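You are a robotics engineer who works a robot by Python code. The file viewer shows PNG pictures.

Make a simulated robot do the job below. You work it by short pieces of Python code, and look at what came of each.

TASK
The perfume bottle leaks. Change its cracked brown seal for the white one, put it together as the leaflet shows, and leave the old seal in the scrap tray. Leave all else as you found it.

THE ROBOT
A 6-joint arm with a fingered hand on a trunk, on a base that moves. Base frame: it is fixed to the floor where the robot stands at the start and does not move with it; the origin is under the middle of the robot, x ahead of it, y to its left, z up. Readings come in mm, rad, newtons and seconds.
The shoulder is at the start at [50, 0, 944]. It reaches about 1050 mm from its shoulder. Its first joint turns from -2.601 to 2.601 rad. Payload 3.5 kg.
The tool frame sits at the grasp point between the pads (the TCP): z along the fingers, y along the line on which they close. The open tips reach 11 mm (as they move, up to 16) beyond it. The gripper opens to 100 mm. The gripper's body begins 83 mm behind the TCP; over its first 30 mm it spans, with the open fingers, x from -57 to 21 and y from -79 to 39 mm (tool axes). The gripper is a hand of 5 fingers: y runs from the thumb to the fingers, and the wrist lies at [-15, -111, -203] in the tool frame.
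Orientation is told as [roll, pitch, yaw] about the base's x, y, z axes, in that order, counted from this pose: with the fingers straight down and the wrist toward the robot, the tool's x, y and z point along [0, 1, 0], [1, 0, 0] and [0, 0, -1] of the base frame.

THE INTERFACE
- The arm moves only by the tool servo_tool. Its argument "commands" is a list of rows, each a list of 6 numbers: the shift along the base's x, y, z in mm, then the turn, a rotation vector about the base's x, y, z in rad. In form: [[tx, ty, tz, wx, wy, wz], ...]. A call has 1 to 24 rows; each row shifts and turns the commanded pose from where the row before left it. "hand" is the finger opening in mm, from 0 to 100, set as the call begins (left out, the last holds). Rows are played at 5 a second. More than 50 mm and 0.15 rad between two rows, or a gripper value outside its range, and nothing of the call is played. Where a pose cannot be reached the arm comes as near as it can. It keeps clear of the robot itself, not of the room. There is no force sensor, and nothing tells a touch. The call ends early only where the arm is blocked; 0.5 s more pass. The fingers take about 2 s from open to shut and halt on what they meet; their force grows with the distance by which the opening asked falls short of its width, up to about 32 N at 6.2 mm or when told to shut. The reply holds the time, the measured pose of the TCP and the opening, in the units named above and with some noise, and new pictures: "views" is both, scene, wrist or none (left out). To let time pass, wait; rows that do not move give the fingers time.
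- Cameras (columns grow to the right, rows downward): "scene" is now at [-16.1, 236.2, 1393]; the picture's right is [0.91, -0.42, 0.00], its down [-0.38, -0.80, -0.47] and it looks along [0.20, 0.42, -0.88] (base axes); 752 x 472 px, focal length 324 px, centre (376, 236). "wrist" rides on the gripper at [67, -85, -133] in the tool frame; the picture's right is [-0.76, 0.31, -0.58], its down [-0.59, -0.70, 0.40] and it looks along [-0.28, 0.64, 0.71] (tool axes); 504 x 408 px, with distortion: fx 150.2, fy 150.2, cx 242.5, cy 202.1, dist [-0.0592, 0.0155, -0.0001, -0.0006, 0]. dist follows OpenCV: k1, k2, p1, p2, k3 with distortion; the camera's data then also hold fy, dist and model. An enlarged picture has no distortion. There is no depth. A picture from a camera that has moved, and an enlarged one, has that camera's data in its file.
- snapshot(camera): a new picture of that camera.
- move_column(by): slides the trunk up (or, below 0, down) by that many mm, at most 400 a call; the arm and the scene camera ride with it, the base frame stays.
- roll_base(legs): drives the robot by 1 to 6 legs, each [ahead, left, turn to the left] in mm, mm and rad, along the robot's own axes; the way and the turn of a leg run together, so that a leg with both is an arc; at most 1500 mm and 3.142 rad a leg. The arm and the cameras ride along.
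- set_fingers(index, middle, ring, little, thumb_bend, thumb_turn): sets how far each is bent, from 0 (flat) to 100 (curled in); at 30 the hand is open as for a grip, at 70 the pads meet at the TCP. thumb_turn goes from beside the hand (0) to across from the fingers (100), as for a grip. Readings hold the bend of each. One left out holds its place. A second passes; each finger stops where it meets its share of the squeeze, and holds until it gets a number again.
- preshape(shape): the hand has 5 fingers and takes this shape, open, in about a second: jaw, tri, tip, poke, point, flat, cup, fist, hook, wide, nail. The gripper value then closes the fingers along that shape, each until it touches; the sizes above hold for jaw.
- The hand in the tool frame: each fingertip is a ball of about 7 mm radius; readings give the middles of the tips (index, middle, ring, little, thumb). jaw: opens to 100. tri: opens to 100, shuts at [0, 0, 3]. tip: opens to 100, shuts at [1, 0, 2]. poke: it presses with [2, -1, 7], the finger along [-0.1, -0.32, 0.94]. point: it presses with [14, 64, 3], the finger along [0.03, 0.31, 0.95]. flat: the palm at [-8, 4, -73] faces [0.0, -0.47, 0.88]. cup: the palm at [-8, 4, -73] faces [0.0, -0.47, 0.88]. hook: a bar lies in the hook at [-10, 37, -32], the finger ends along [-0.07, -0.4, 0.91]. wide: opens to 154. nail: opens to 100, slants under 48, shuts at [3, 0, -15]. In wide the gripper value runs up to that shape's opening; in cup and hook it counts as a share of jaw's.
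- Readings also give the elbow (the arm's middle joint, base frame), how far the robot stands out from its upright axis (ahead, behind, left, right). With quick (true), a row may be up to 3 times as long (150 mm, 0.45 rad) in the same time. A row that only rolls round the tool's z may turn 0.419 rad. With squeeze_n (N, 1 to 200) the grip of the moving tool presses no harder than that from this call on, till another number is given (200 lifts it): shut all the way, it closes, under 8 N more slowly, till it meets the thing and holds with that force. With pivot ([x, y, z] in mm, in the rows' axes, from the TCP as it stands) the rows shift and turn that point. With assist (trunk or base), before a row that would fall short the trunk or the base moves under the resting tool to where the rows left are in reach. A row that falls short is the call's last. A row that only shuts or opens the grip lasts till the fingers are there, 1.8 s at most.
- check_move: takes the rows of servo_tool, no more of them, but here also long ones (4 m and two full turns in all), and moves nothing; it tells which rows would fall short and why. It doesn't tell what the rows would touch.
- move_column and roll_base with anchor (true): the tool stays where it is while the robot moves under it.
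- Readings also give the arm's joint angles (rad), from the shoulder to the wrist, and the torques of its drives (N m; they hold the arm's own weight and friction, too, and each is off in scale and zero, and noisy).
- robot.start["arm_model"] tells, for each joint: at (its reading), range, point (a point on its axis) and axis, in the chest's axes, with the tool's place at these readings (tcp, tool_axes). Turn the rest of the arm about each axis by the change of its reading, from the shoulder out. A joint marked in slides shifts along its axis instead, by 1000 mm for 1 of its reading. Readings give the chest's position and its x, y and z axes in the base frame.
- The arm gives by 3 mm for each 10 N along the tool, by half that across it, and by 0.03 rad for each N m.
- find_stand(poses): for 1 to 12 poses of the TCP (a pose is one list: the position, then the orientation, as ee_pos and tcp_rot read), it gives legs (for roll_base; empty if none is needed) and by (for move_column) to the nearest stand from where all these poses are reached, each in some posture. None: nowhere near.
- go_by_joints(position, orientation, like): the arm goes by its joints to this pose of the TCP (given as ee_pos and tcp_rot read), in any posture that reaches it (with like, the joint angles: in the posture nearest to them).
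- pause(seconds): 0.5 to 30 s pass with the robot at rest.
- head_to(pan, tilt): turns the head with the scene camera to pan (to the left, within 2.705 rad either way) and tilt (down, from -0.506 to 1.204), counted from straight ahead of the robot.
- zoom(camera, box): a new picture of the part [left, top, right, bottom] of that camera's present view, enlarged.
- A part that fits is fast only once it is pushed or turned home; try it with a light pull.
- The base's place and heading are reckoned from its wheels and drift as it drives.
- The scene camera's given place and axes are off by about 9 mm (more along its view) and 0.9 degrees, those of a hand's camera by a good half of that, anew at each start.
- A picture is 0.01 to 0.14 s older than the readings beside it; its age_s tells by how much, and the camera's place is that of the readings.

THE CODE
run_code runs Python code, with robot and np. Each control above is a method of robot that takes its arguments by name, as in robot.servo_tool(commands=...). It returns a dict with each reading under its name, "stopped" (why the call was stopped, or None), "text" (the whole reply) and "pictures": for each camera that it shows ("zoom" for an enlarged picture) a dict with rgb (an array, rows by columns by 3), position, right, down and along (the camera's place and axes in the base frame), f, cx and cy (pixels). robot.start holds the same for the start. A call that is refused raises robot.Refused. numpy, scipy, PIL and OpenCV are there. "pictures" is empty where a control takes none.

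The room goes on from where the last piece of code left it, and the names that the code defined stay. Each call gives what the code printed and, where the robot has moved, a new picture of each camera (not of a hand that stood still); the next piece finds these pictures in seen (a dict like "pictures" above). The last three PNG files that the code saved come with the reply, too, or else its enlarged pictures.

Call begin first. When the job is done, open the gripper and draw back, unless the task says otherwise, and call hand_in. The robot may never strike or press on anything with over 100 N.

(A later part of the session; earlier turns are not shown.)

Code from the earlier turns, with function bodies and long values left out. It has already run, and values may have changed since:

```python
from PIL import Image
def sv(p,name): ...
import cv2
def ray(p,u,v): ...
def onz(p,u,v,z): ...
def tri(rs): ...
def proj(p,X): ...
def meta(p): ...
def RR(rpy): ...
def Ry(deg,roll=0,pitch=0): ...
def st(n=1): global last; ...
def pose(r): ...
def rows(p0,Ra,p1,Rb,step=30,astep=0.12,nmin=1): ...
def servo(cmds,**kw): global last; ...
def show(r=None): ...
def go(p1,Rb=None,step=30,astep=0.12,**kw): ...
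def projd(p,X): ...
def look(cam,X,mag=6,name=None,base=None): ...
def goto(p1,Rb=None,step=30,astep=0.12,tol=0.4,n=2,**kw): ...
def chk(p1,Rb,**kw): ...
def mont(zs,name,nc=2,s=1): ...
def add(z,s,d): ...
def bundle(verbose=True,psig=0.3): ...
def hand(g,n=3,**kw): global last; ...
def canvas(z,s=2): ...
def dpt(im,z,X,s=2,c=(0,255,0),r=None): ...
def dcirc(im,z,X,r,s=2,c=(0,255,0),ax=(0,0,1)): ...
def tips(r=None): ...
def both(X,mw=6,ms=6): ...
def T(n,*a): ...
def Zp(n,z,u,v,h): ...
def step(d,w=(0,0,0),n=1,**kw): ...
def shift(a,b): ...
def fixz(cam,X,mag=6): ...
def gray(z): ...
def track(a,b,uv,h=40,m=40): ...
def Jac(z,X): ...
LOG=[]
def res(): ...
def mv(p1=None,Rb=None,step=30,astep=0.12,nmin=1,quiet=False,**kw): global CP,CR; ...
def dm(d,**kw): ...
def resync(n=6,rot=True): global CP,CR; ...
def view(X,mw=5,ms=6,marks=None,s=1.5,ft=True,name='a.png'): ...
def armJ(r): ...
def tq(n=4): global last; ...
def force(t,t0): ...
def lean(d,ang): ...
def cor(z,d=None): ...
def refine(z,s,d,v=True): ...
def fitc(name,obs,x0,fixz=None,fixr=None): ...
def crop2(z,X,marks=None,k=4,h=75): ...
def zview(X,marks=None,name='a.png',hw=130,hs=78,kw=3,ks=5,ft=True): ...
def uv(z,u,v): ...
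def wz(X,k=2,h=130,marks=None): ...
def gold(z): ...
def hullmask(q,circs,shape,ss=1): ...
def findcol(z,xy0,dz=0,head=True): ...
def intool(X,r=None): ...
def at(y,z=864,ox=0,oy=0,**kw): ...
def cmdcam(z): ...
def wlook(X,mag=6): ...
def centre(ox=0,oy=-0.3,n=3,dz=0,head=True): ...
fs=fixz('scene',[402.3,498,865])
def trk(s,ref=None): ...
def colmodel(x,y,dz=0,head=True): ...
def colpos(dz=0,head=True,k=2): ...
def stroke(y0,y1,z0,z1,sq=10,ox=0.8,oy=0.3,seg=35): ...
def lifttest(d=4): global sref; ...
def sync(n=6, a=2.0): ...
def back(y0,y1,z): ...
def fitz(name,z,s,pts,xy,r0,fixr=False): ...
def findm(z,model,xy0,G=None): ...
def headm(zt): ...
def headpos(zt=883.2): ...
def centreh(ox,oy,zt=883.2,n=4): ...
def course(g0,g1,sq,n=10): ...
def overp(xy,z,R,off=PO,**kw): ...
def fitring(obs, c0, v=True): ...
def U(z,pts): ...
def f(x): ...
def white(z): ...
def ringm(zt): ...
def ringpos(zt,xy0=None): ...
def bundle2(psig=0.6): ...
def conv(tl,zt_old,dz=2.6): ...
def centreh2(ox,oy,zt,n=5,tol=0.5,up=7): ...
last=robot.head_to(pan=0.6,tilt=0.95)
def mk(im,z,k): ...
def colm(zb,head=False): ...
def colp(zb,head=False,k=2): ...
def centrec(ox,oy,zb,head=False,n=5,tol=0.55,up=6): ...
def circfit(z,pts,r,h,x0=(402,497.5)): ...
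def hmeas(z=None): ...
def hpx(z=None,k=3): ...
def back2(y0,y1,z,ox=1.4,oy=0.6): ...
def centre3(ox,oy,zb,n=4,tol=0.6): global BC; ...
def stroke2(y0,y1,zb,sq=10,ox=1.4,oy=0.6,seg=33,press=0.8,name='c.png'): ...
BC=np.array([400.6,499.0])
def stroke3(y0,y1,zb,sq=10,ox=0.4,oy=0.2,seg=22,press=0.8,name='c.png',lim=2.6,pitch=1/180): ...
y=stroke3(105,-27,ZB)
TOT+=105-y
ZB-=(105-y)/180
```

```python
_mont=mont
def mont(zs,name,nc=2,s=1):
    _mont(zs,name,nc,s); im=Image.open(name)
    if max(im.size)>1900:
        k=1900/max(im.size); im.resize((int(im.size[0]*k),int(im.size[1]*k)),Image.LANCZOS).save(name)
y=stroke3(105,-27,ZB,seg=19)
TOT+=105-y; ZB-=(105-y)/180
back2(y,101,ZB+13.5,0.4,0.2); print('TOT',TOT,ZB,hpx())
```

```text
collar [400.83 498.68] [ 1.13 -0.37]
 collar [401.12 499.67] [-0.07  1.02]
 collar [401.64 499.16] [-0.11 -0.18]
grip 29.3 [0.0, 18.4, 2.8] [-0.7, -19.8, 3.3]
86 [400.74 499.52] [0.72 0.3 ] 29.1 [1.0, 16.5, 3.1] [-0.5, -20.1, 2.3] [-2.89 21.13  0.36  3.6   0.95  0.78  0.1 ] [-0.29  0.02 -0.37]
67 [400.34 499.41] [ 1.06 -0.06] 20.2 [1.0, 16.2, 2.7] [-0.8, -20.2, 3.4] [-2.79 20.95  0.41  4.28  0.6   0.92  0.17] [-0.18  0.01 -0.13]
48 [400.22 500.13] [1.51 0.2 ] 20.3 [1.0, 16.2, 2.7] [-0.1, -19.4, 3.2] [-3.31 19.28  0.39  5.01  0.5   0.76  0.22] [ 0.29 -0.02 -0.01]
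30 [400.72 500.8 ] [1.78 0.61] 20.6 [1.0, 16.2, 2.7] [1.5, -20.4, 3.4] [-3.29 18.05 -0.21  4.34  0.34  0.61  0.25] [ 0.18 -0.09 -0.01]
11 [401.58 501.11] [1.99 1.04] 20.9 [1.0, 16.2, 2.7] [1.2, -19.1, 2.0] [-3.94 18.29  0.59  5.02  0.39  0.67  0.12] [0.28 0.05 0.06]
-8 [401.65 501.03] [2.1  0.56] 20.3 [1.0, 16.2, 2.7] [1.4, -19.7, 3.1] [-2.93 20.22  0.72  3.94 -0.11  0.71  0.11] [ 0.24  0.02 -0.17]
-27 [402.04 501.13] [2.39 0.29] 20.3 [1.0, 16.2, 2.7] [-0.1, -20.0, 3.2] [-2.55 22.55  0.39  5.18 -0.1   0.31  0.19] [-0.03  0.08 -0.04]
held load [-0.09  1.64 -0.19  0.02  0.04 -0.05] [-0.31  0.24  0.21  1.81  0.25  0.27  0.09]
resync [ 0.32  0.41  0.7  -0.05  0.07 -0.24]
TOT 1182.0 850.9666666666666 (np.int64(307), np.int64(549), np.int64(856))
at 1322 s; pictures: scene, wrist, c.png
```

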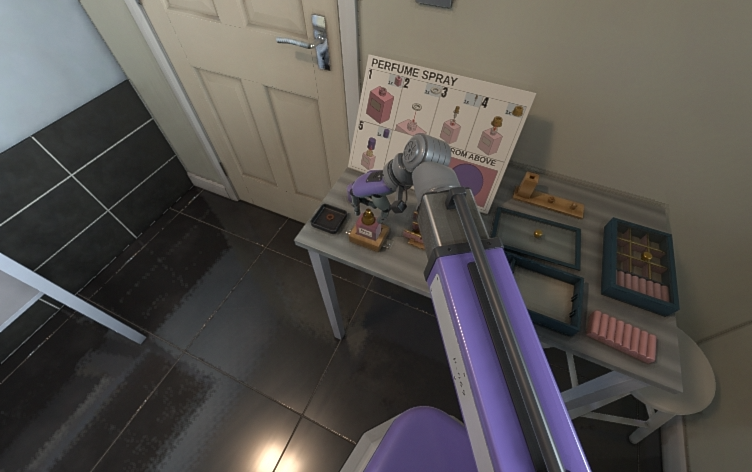

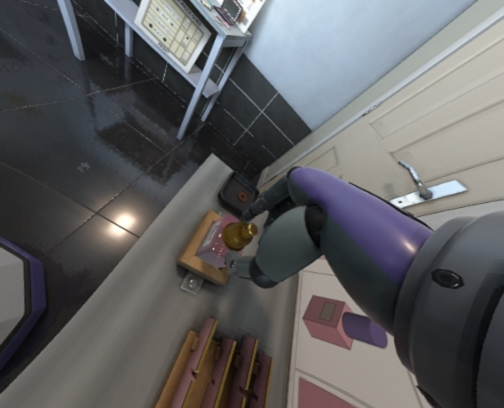

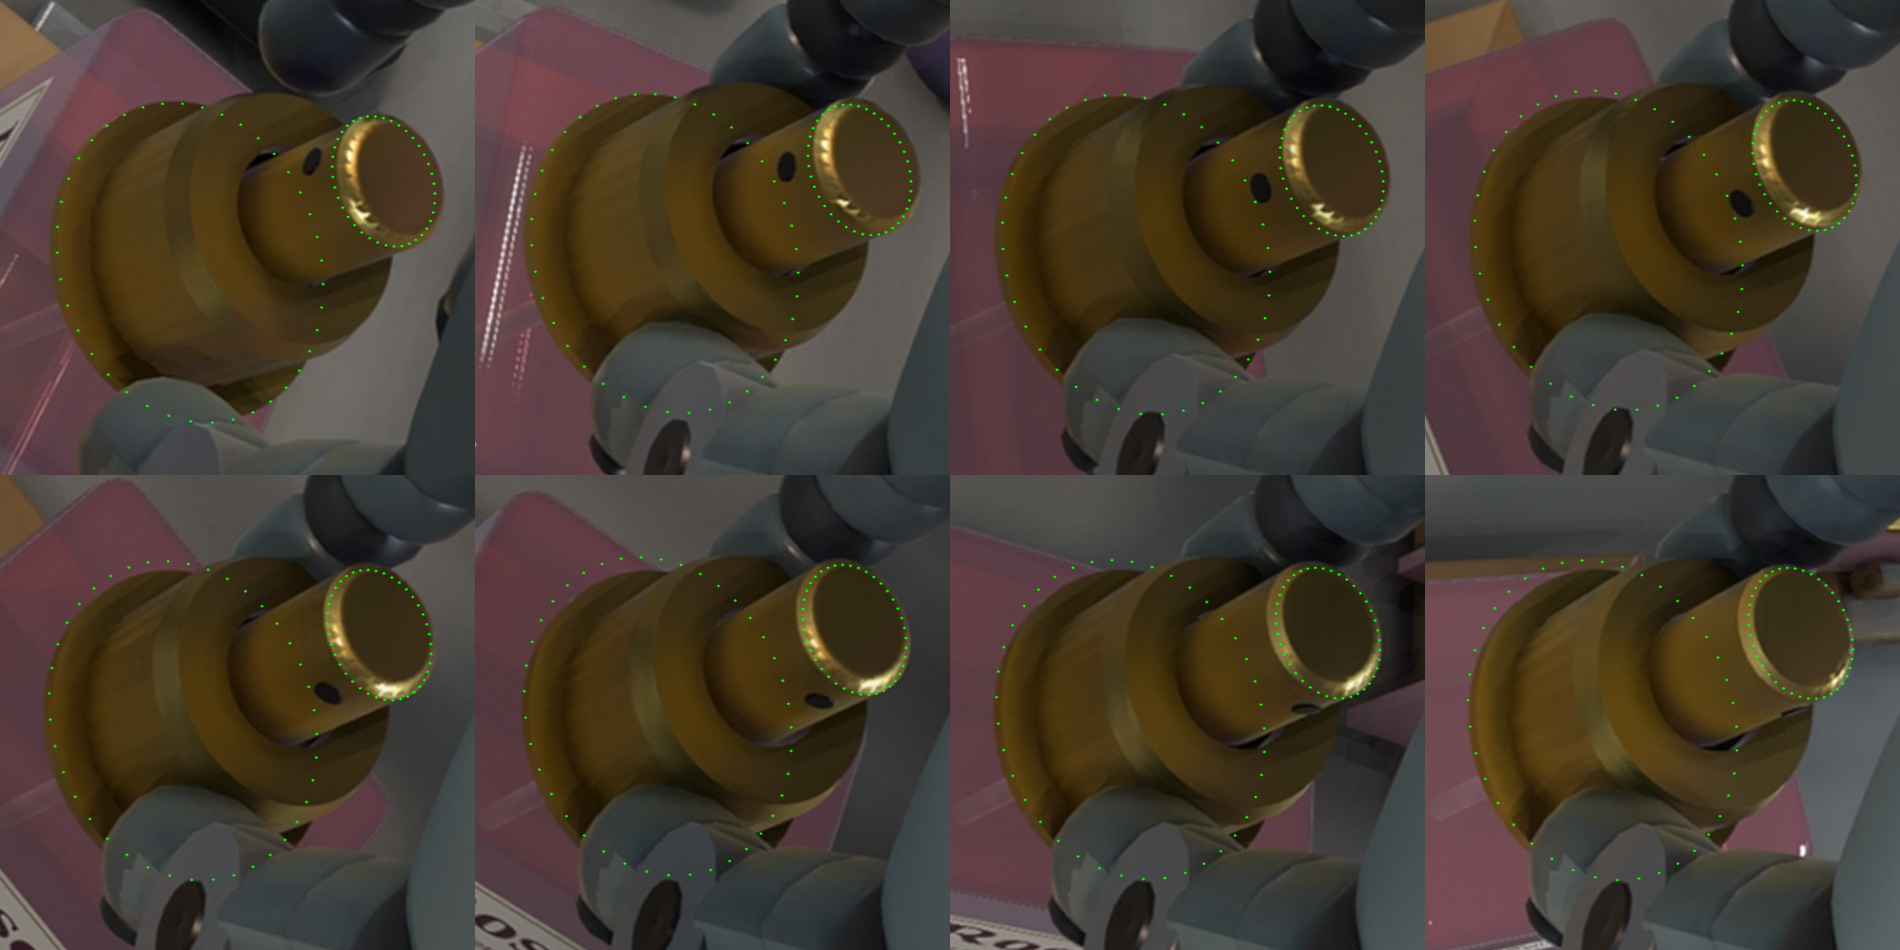

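```python
y=stroke3(105,15,ZB,seg=13,ox=0.2,pitch=1/360,press=0.5)
TOT+=105-y
back2(y,101,ZB+13.5,0.4,0.2); print('TOT',TOT,ZB,hpx())
z=fs(); mont([z['rgb'][130:400,250:500]],'b.png',1,3)
```

```text
collar [401.14 499.4 ] [0.11 0.18]
grip 21.7 [0.9, 18.5, 4.4] [0.3, -18.6, 3.0]
92 [401.91 499.55] [-0.66  0.33] 25.3 [0.2, 16.3, 2.6] [-1.8, -18.9, 2.9] [-2.79 21.11  0.29  4.84  0.8   1.06  0.14] [-0.22 -0.18  0.16]
79 [401.86 499.66] [-0.55  0.61] 20.2 [1.2, 16.9, 4.5] [-2.2, -19.8, 1.7] [-3.17 20.11  0.51  3.93  0.67  0.93  0.22] [0.02 0.4  0.01]
66 [401.95 499.13] [-0.73  0.32] 19.6 [0.4, 16.5, 4.9] [-1.5, -18.9, 3.1] [-2.7  20.55  0.25  4.68  0.59  1.02  0.24] [ 0.05 -0.02 -0.02]
54 [401.94 498.97] [-0.77  0.38] 19.6 [0.4, 16.5, 4.9] [-1.5, -18.9, 3.1] [-2.78 18.55  0.26  4.82  0.24  0.99  0.22] [-0.12  0.23  0.52]
41 [407.83 497.11] [-5.95  3.85] 22.9 [-0.6, 16.5, 3.6] [4.7, -16.8, 2.7] [-1.51 19.38  0.7   3.66 -0.25  0.59  0.04] [ 0.35 -0.15  0.25]
drift
held load [ 2.3  -1.6  -3.63  0.    0.03  0.01] [ 1.96 -2.16 -0.02 -0.34 -0.51 -0.48 -0.12]
resync [-0.02 -0.23 -0.05 -0.11  0.01 -0.07]
TOT 1246.2857142857142 850.9666666666666 (np.int64(307), np.int64(547), np.int64(854))
at 1349 s; pictures: scene, wrist, c.png, b.png
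```

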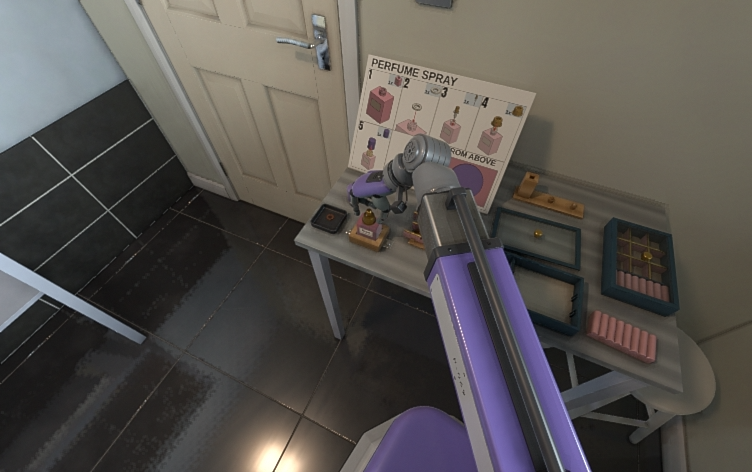

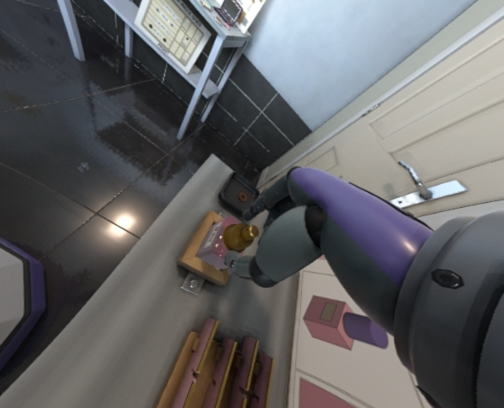

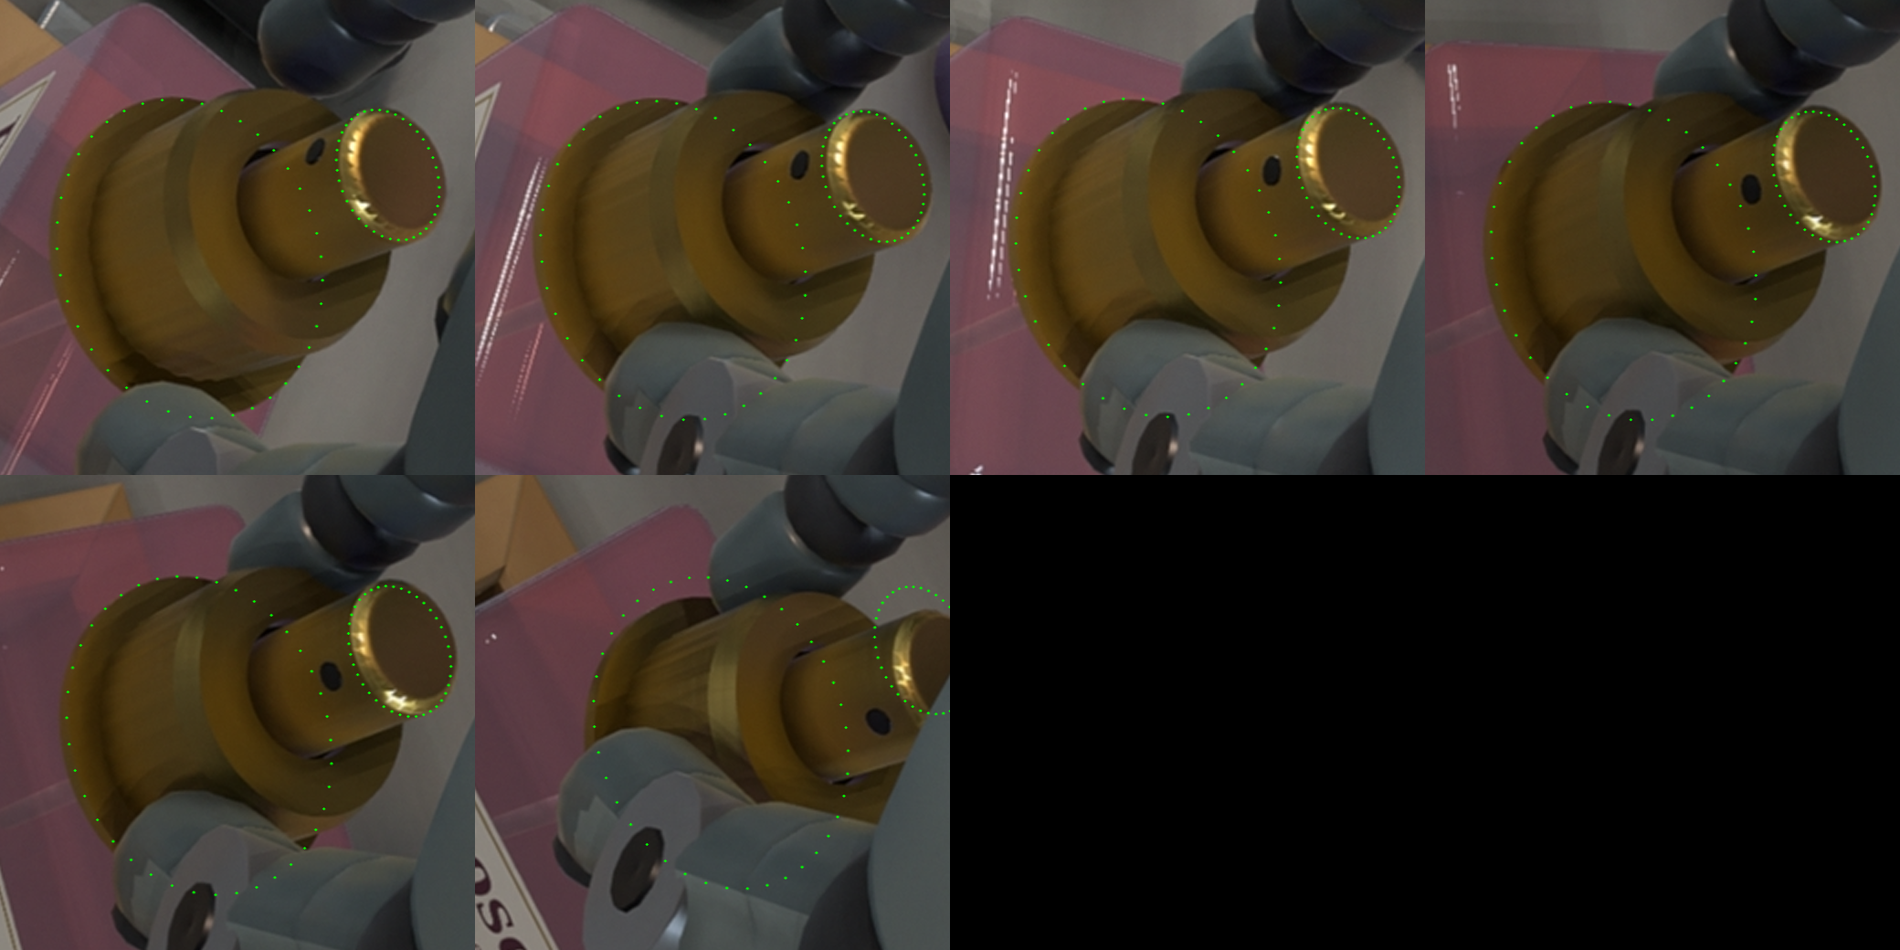

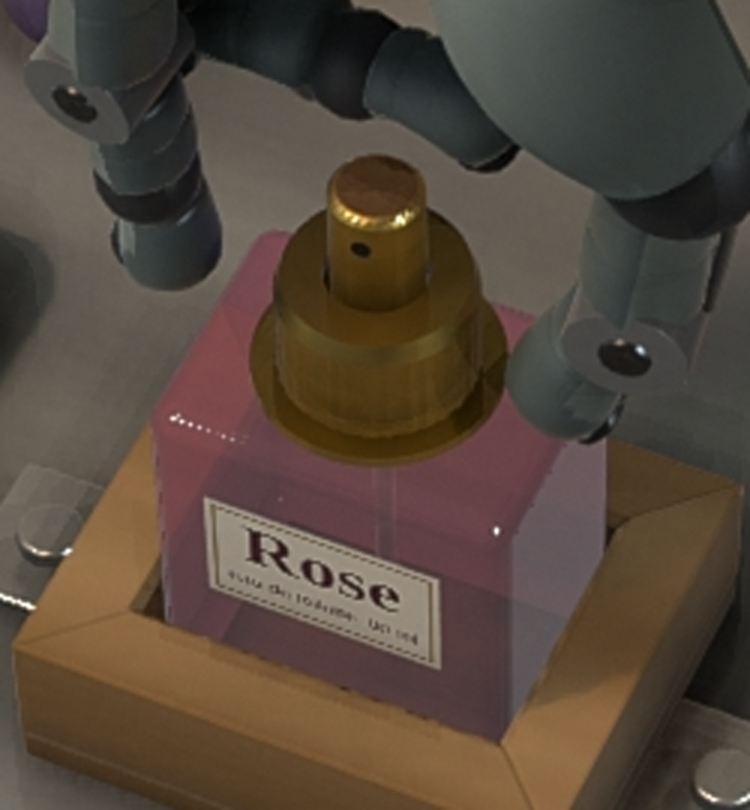

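```python
def tighten(sq=26,ox=0.9,oy=0.4,y0=104,steps=(4,4,4,4,4,4),lim=1.6,tmax=0.42):
    zb=850.8; z0=zb+13.2
    at(y0+5,z0,ox,oy,quiet=True); at(y0,z0,ox,oy,quiet=True); hand(38,3,squeeze_n=sq)
    xy,tl,im=centre3(ox,oy,zb,n=5,tol=0.45)
    ims=[fs()['rgb'][165:365,290:460]]
    t0=tq(3)
    hand(0,2,squeeze_n=sq);hand(0,1)
    xy,tl0,im=colp(zb,True); print('grip',tl0,last['finger_gap'],last['fingertips'][0],last['fingertips'][4],force(tq(2),t0))
    ims.append(fs()['rgb'][165:365,290:460])
    y=y0
    if abs(tl0[0]-ox)<1.6:
      for d in steps:
        y-=d; at(y,z0-0.4,ox,oy,quiet=True); t=tq(2); F=force(t,t0)
        xy,tl,im=colp(zb,True); print(y,tl,last['finger_gap'],last['fingertips'][0],last['fingertips'][4],F,np.round(t[6]-t0[6],2)); ims.append(fs()['rgb'][165:365,290:460])
        if last['finger_gap']<13 or abs(tl[0]-tl0[0])>lim or abs(F[5])>tmax: print('stop'); break
    t1=tq(2); hand(34,2); hand(42,2); t2=tq(3); print('held load',force(t1,t2),t1-t2)
    ims.append(fs()['rgb'][165:365,290:460])
    mont(ims,'c.png',5,2); return y
y=tighten()
```

```text
collar [402.02 498.72] [ 0.12 -0.49]
 collar [402.24 499.47] [0.43 0.98]
 collar [401.62 498.45] [ 1.61 -0.27]
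 collar [402.25 497.82] [ 0.65 -0.56]
 collar [402.37 497.56] [ 0.76 -0.17]
grip [1.04 0.78] 15.9 [2.0, 15.7, 3.6] [1.1, -18.5, 3.1] [-0.21 -0.09 -0.2   0.01  0.01  0.02]
100 [0.9  0.67] 15.6 [2.0, 15.7, 3.6] [0.1, -18.5, 2.9] [ 1.13 -0.12 -0.41  0.02  0.02 -0.02] -0.02
96 [1.14 0.62] 15.2 [2.0, 15.7, 3.6] [0.3, -18.0, 3.2] [ 1.16  1.26 -0.58  0.03  0.01 -0.01] -0.02
92 [0.98 0.68] 15.4 [2.5, 15.9, 4.4] [0.0, -18.5, 2.8] [ 1.48  1.23 -0.47  0.03  0.01 -0.07] 0.03
88 [1.03 0.76] 17.4 [1.1, 15.9, 3.3] [-1.1, -18.1, 3.1] [ 1.8   0.02 -0.97  0.05  0.02 -0.14] 0.09
84 [1.26 0.52] 15.2 [-0.2, 16.4, 2.3] [-1.0, -17.9, 2.7] [ 2.54  2.82 -1.89  0.03  0.03 -0.19] 0.16
80 [1.13 0.66] 15.3 [-0.2, 16.4, 2.3] [-1.0, -17.9, 2.7] [ 1.76  0.53 -1.61  0.04 -0.   -0.17] 0.12
held load [ 0.54 -0.77  0.77  0.02  0.06 -0.1 ] [ 0.71  0.35  0.03 -0.29 -0.1   0.07  0.12]
at 1373 s; pictures: scene, wrist, c.png
```

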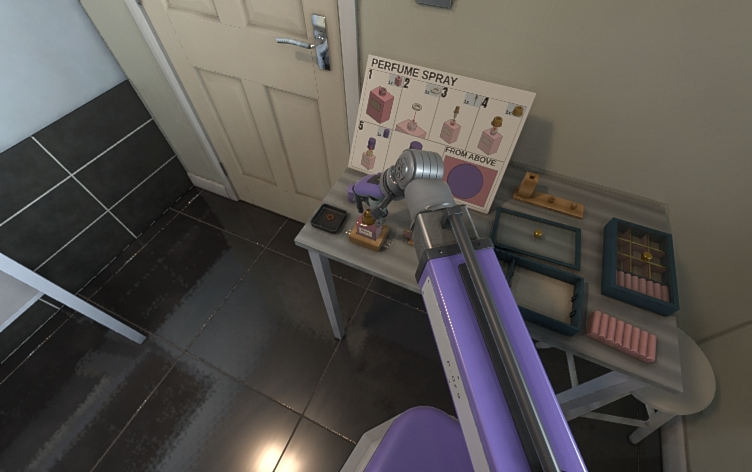

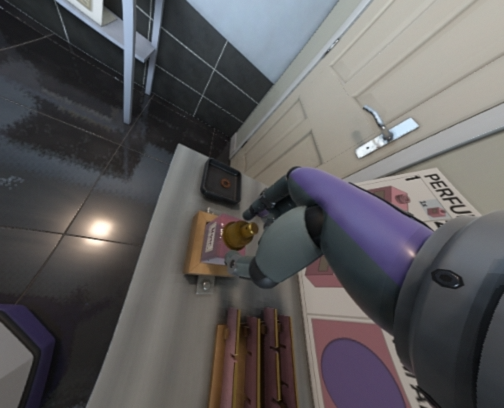

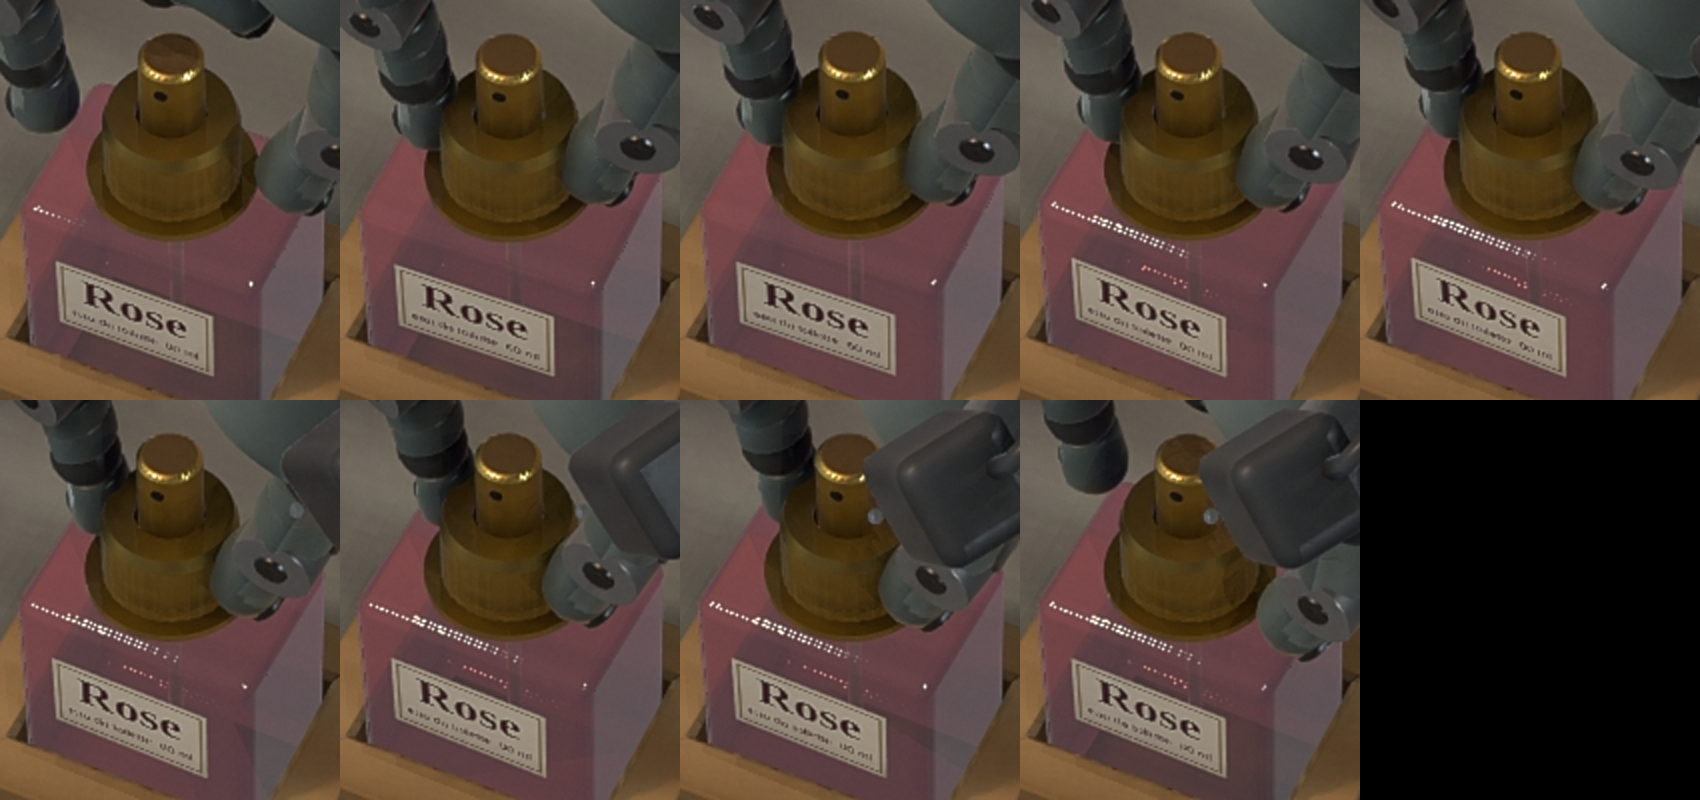

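```python
back2(80,104,864,0.9,0.4)
y=tighten(sq=28,steps=(5,)*9)
```

```text
resync [-0.31 -1.52 -0.15 -0.    0.09 -0.04]
 collar [400.92 496.56] [ 2.41 -0.79]
 collar [401.51 496.9 ] [0.4  0.46]
 collar [401.49 496.17] [ 0.95 -0.28]
 collar [400.43 497.35] [1.66 1.6 ]
 collar [400.5  496.89] [1.16 0.29]
grip [2.8  0.54] 18.9 [0.1, 15.5, 2.8] [-0.2, -19.1, 2.5] [-0.32 -0.57  0.31  0.01  0.05 -0.01]
held load [ 0.12 -0.63  1.02  0.02 -0.    0.01] [ 0.36  0.51  0.08 -0.32  0.02 -0.02 -0.02]
at 1403 s; pictures: scene, wrist, c.png
```

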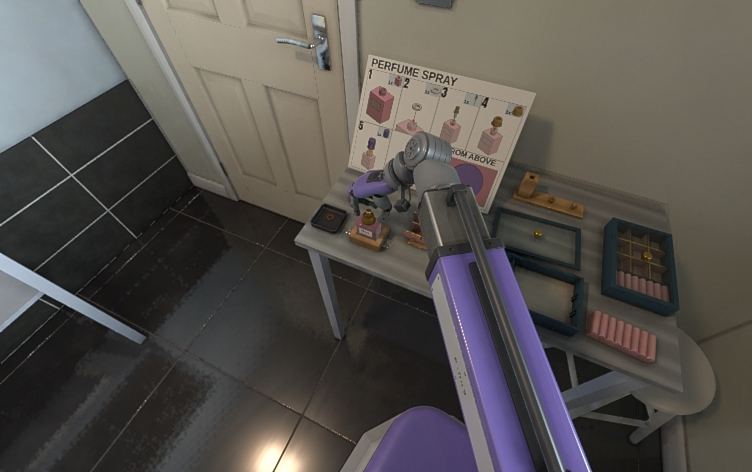

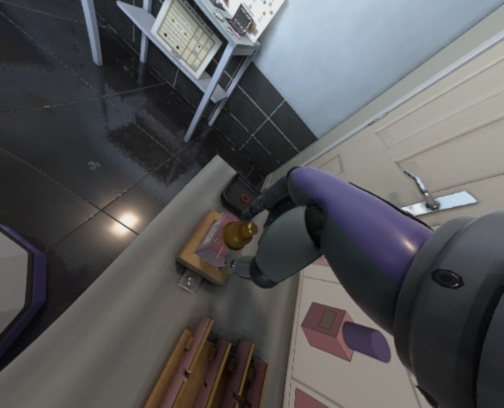

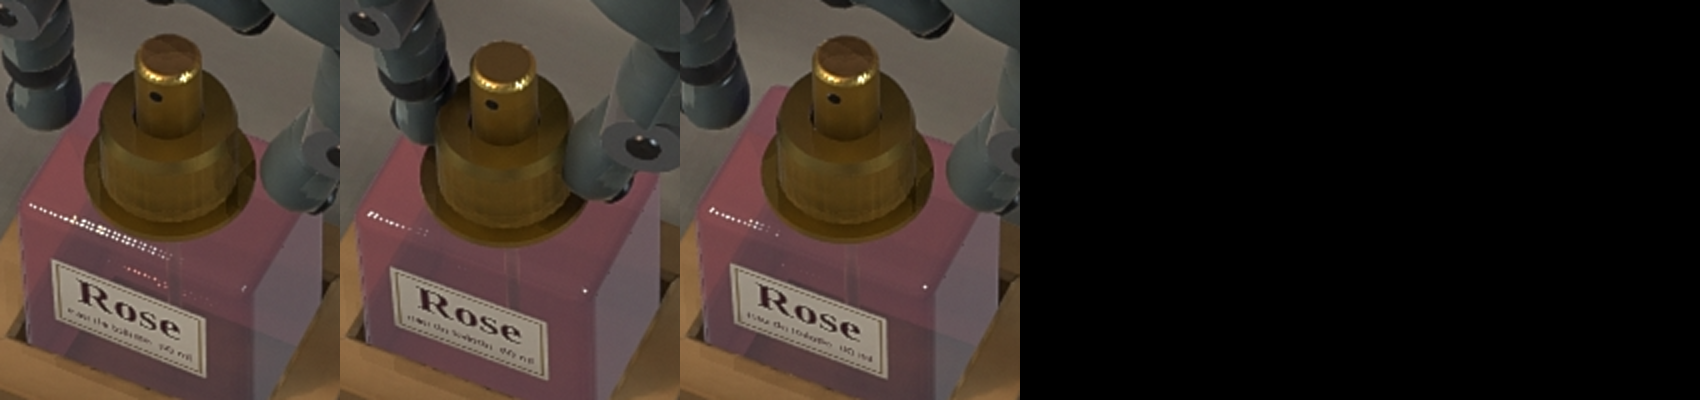

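```python
y=tighten(sq=28,ox=0.6,oy=0.1,steps=(5,)*9)
```

```text
collar [400.69 497.11] [0.63 0.16]
grip [-1.96  1.06] 15.6 [0.9, 16.3, 3.2] [-2.0, -18.4, 2.2] [ 1.54  2.43 -0.48 -0.01  0.05 -0.11]
held load [ 1.14  1.82 -0.28  0.01  0.04 -0.07] [ 0.13 -0.02 -0.46  1.87  0.07  0.49  0.06]
at 1413 s; pictures: scene, wrist, c.png
```

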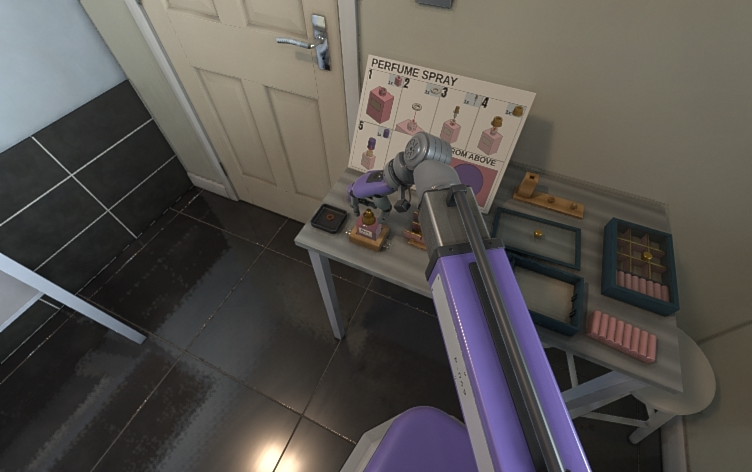

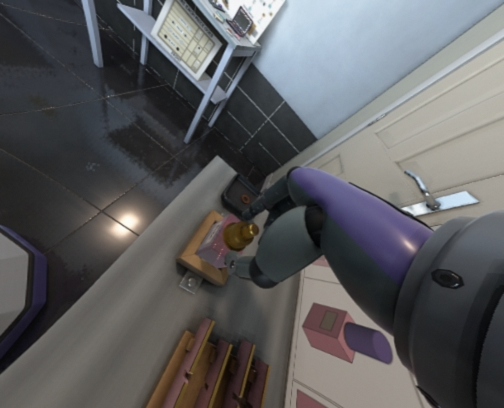

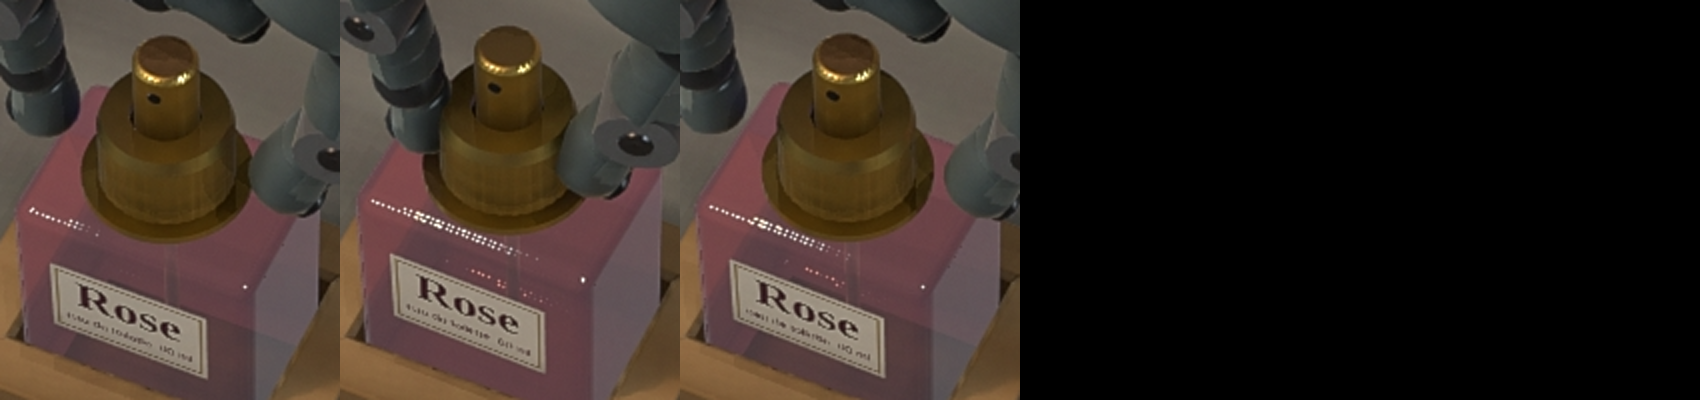

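```python
def tighten2(sq=26,ox=0.9,oy=0.3,y0=104,steps=(5,)*9,lim=1.7,tmax=0.45,tries=4):
    zb=850.8; z0=zb+13.2
    for k in range(tries):
        at(y0+5,z0,ox,oy,quiet=True); at(y0,z0,ox,oy,quiet=True); hand(38,3,squeeze_n=10)
        xy,tl,im=centre3(ox,oy,zb,n=5,tol=0.45)
        ims=[fs()['rgb'][165:365,290:460]]
        t0=tq(3)
        hand(0,2,squeeze_n=10)
        xy,tl0,im=colp(zb,True); print('light grip',tl0,last['finger_gap'])
        if abs(tl0[0]-ox)<0.8:
            hand(0,2,squeeze_n=sq)
            xy,tl0,im=colp(zb,True); print('grip',tl0,last['finger_gap'],last['fingertips'][0],last['fingertips'][4])
            if abs(tl0[0]-ox)<1.0: break
        hand(34,2); hand(42,2)
    else: return None
    ims.append(fs()['rgb'][165:365,290:460])
    y=y0
    for d in steps:
        y-=d; at(y,z0-0.4,ox,oy,quiet=True); t=tq(1); F=force(t,t0)
        xy,tl,im=colp(zb,True); print(y,tl,last['finger_gap'],last['fingertips'][0],last['fingertips'][4],F,np.round(t[6]-t0[6],2),np.round(LOG[-1][5],2)); ims.append(im[60:460,60:400])
        if last['finger_gap']<12 or abs(tl[0]-tl0[0])>lim or abs(F[5])>tmax: print('stop'); break
    t1=tq(2); hand(34,2); hand(42,2); t2=tq(3); print('held load',force(t1,t2),t1-t2)
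    mont(ims,'c.png',5,1); return y
y=tighten2()
```

```text
collar [401.03 496.98] [0.63 0.16]
light grip [0.18 0.72] 29.2
grip [0.22 0.57] 23.0 [0.1, 15.7, 2.9] [-1.2, -17.7, 1.9]
99 [-0.42  0.44] 21.8 [0.1, 15.7, 2.9] [-2.0, -17.9, 2.4] [ 1.99  0.03  0.38 -0.03  0.02 -0.05] 0.0 0.01
94 [2.81 0.7 ] 21.4 [0.1, 15.7, 2.9] [-1.0, -18.7, 1.5] [-0.8   0.17 -1.29  0.    0.02 -0.03] 0.05 0.19
stop
held load [-1.34  0.02 -1.71  0.01 -0.   -0.03] [-0.65 -1.17  0.46 -1.5   0.06 -0.28  0.06]
at 1425 s; pictures: scene, wrist, c.png
```

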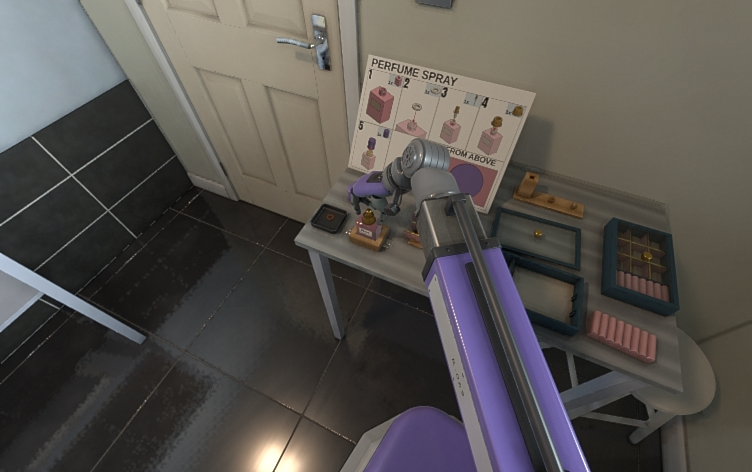

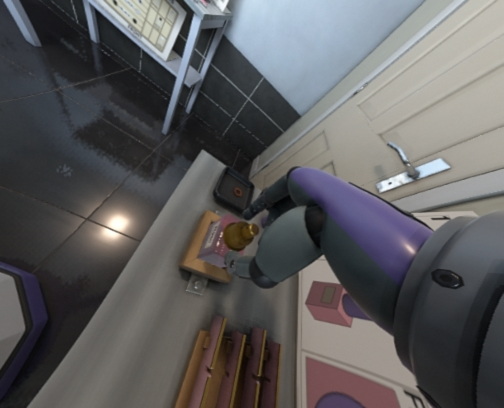

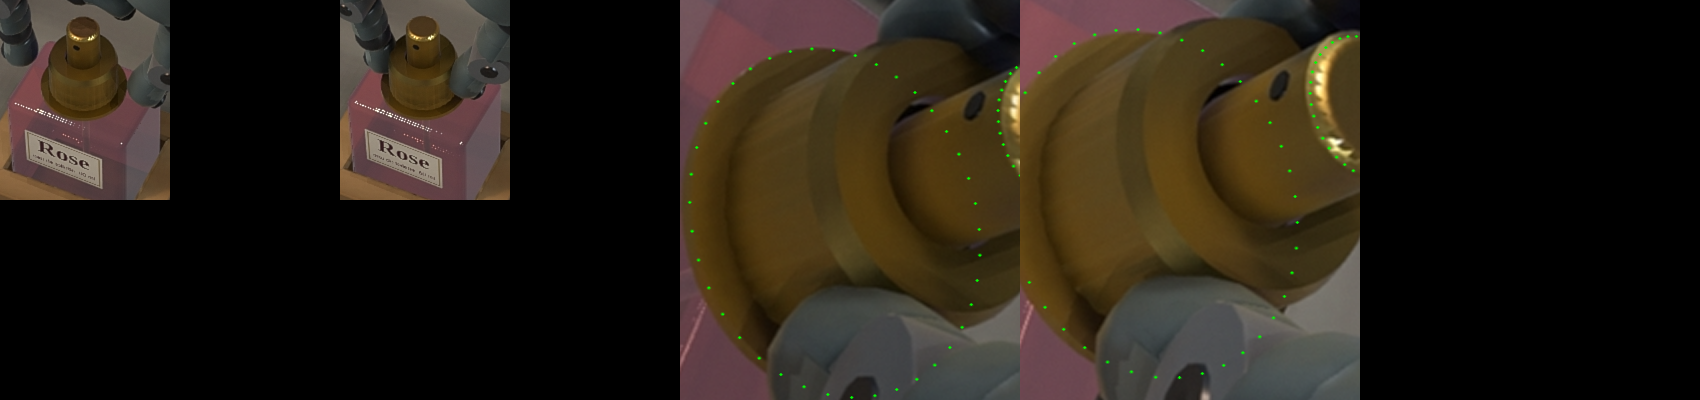

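```python
def knurl(n=4):
    f=fixz('wrist',[*BC,860],6); a=[f() for i in range(n)]
    z=a[0]; z=dict(z); z['rgb']=np.mean([q['rgb'].astype(float) for q in a],0); return cmdcam(z)
def tighten3(sq=26,ox=0.85,oy=0.1,y0=104,steps=(7,)*7,lim=1.9,tmax=0.5,tries=5,press=1.0):
    zb=850.8; z0=zb+13.2
    for k in range(tries):
        at(y0+5,z0,ox,oy,quiet=True); at(y0,z0,ox,oy,quiet=True); hand(38,3,squeeze_n=sq)
        xy,tl,im=centre3(ox,oy,zb,n=6,tol=0.35)
        t0=tq(2)
        hand(0,2,squeeze_n=sq);hand(0,1)
        xy,tl0,im=colp(zb,True); print('grip',tl0,last['finger_gap'],last['fingertips'][0],last['fingertips'][4]); ims=[im]
        if abs(tl0[0]-1.0)<1.0: break
        hand(34,2); hand(42,2)
    else: return None
    y=y0
    for d in steps:
        y-=d; at(y,z0-press,ox,oy,quiet=True); t=np.array(last['joint torques']); F=force(t,t0)
        xy,tl,im=colp(zb,True); print(y,tl,last['finger_gap'],last['fingertips'][0],last['fingertips'][4],F,np.round(t[6]-t0[6],2),np.round(LOG[-1][5],2)); ims.append(im)
        if last['finger_gap']<11 or abs(tl[0]-1.0)>lim or abs(F[5])>tmax: print('stop'); break
    t1=tq(2); hand(34,2); hand(42,2); t2=tq(3); print('held load',force(t1,t2),t1-t2)
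    mont(ims,'c.png',4,1); return y
at(104,864,0.9,0.3); hand(50,3)
K0=knurl()
y=tighten3()
```

```text
at [401.68 496.98 864.  ] res [ 0.52  0.62 -0.5  -0.04 -0.31  0.11] gap 41.9
 collar [401.08 497.82] [0.33 0.75]
 collar [401.7  497.35] [ 0.32 -0.44]
 collar [401.5  497.43] [0.86 0.06]
grip [ 0.95 -0.28] 21.7 [0.6, 15.4, 2.5] [-0.1, -18.7, 2.5]
97 [ 0.25 -0.83] 19.8 [0.6, 15.4, 2.5] [-1.4, -18.9, 2.4] [ 1.95  1.02 -0.76 -0.03  0.05 -0.11] 0.08 0.0
90 [ 3.2  -0.15] 19.5 [0.6, 15.4, 2.5] [-0.7, -18.1, 2.0] [-1.8  -0.12 -3.9   0.04 -0.04 -0.07] 0.06 0.01
stop
held load [-2.52 -0.11 -3.34  0.02  0.05 -0.01] [-0.9  -2.42  0.49 -2.12  0.16 -0.68  0.09]
at 1443 s; pictures: scene, wrist, c.png
```

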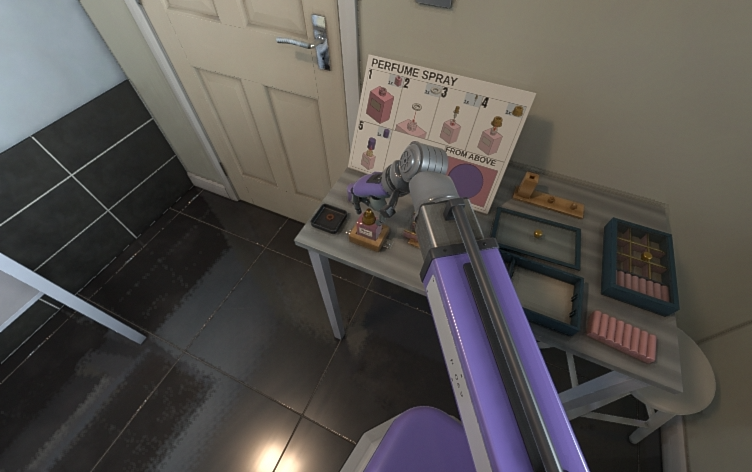

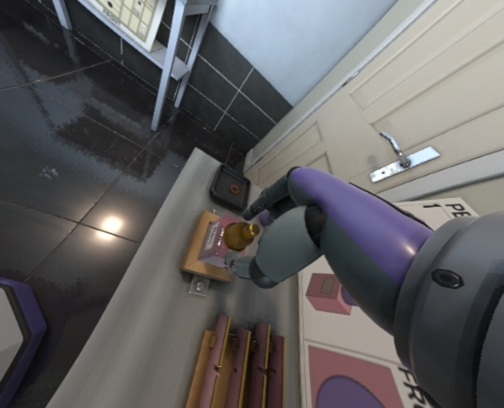

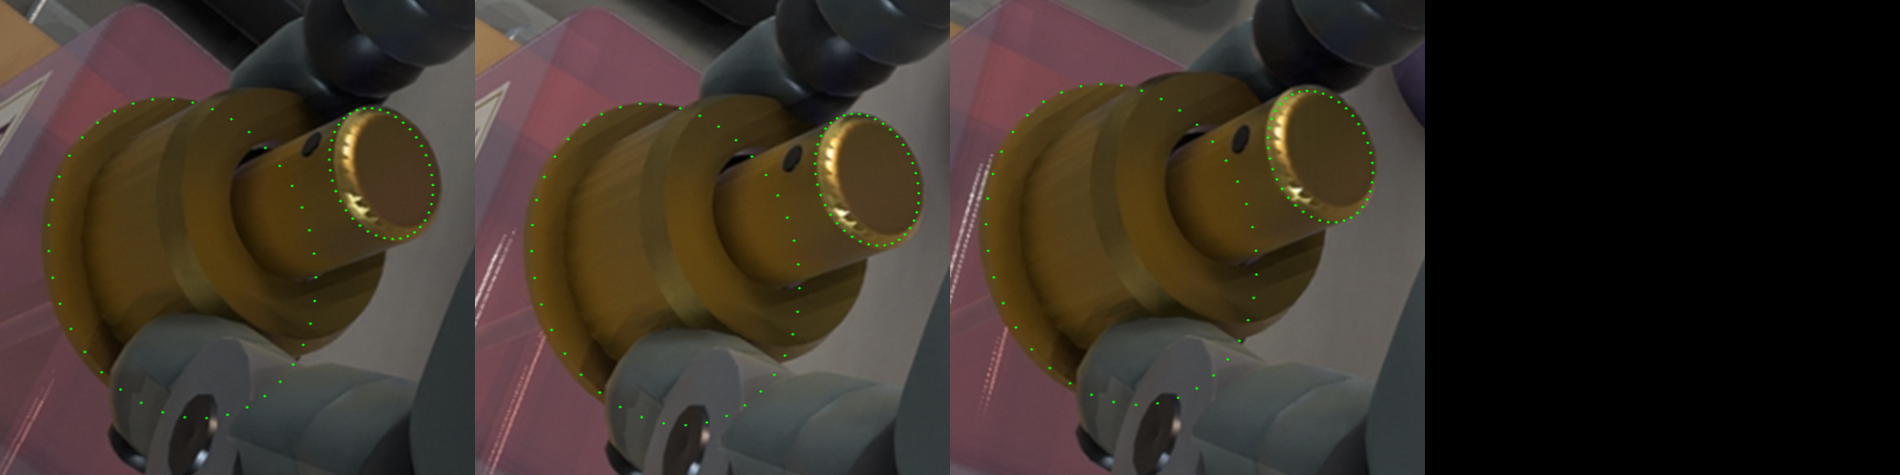

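```python
back2(90,104,864,0.9,0.3); at(104,864,0.9,0.3); hand(50,3)
K1=knurl()
def unwrap(z,xy,r,zs,th):
    q=cor(z); g=np.asarray(z['rgb'],np.float32)
    P=np.array([[proj(q,[xy[0]+r*np.cos(t),xy[1]+r*np.sin(t),h]) for t in np.radians(th)] for h in zs],np.float32)
    return cv2.remap(g,P[...,0],P[...,1],cv2.INTER_CUBIC)
TH=np.arange(175,300,0.125)
def strip(z):
    xy=findm(z,colm(850.8,True),BC); print(xy)
    a=unwrap(z,xy,13.7,np.arange(869,850,-0.125),TH); b=unwrap(z,xy,6.3,np.arange(884,876,-0.125),TH)
    a=a.mean(2); a=a/cv2.GaussianBlur(a,(0,0),40); a=np.clip(128+(a-1)*900,0,255)
    return np.vstack([b,np.dstack([a]*3)]).clip(0,255).astype('uint8')
A0,A1=strip(K0),strip(K1)
mont([A0,A1],'c.png',1,1.5)
mont([K0['rgb'],K1['rgb']],'b.png',2,1.8)
```

```text
resync [ 0.63  0.97 -0.42 -0.14 -0.04 -0.09]
at [402.45 497.39 864.  ] res [-0.75 -1.09 -0.4   0.07  0.19  0.11] gap 38.3
[401.5  497.62]
[402.35 498.97]
at 1451 s; pictures: scene, wrist, c.png, b.png
```

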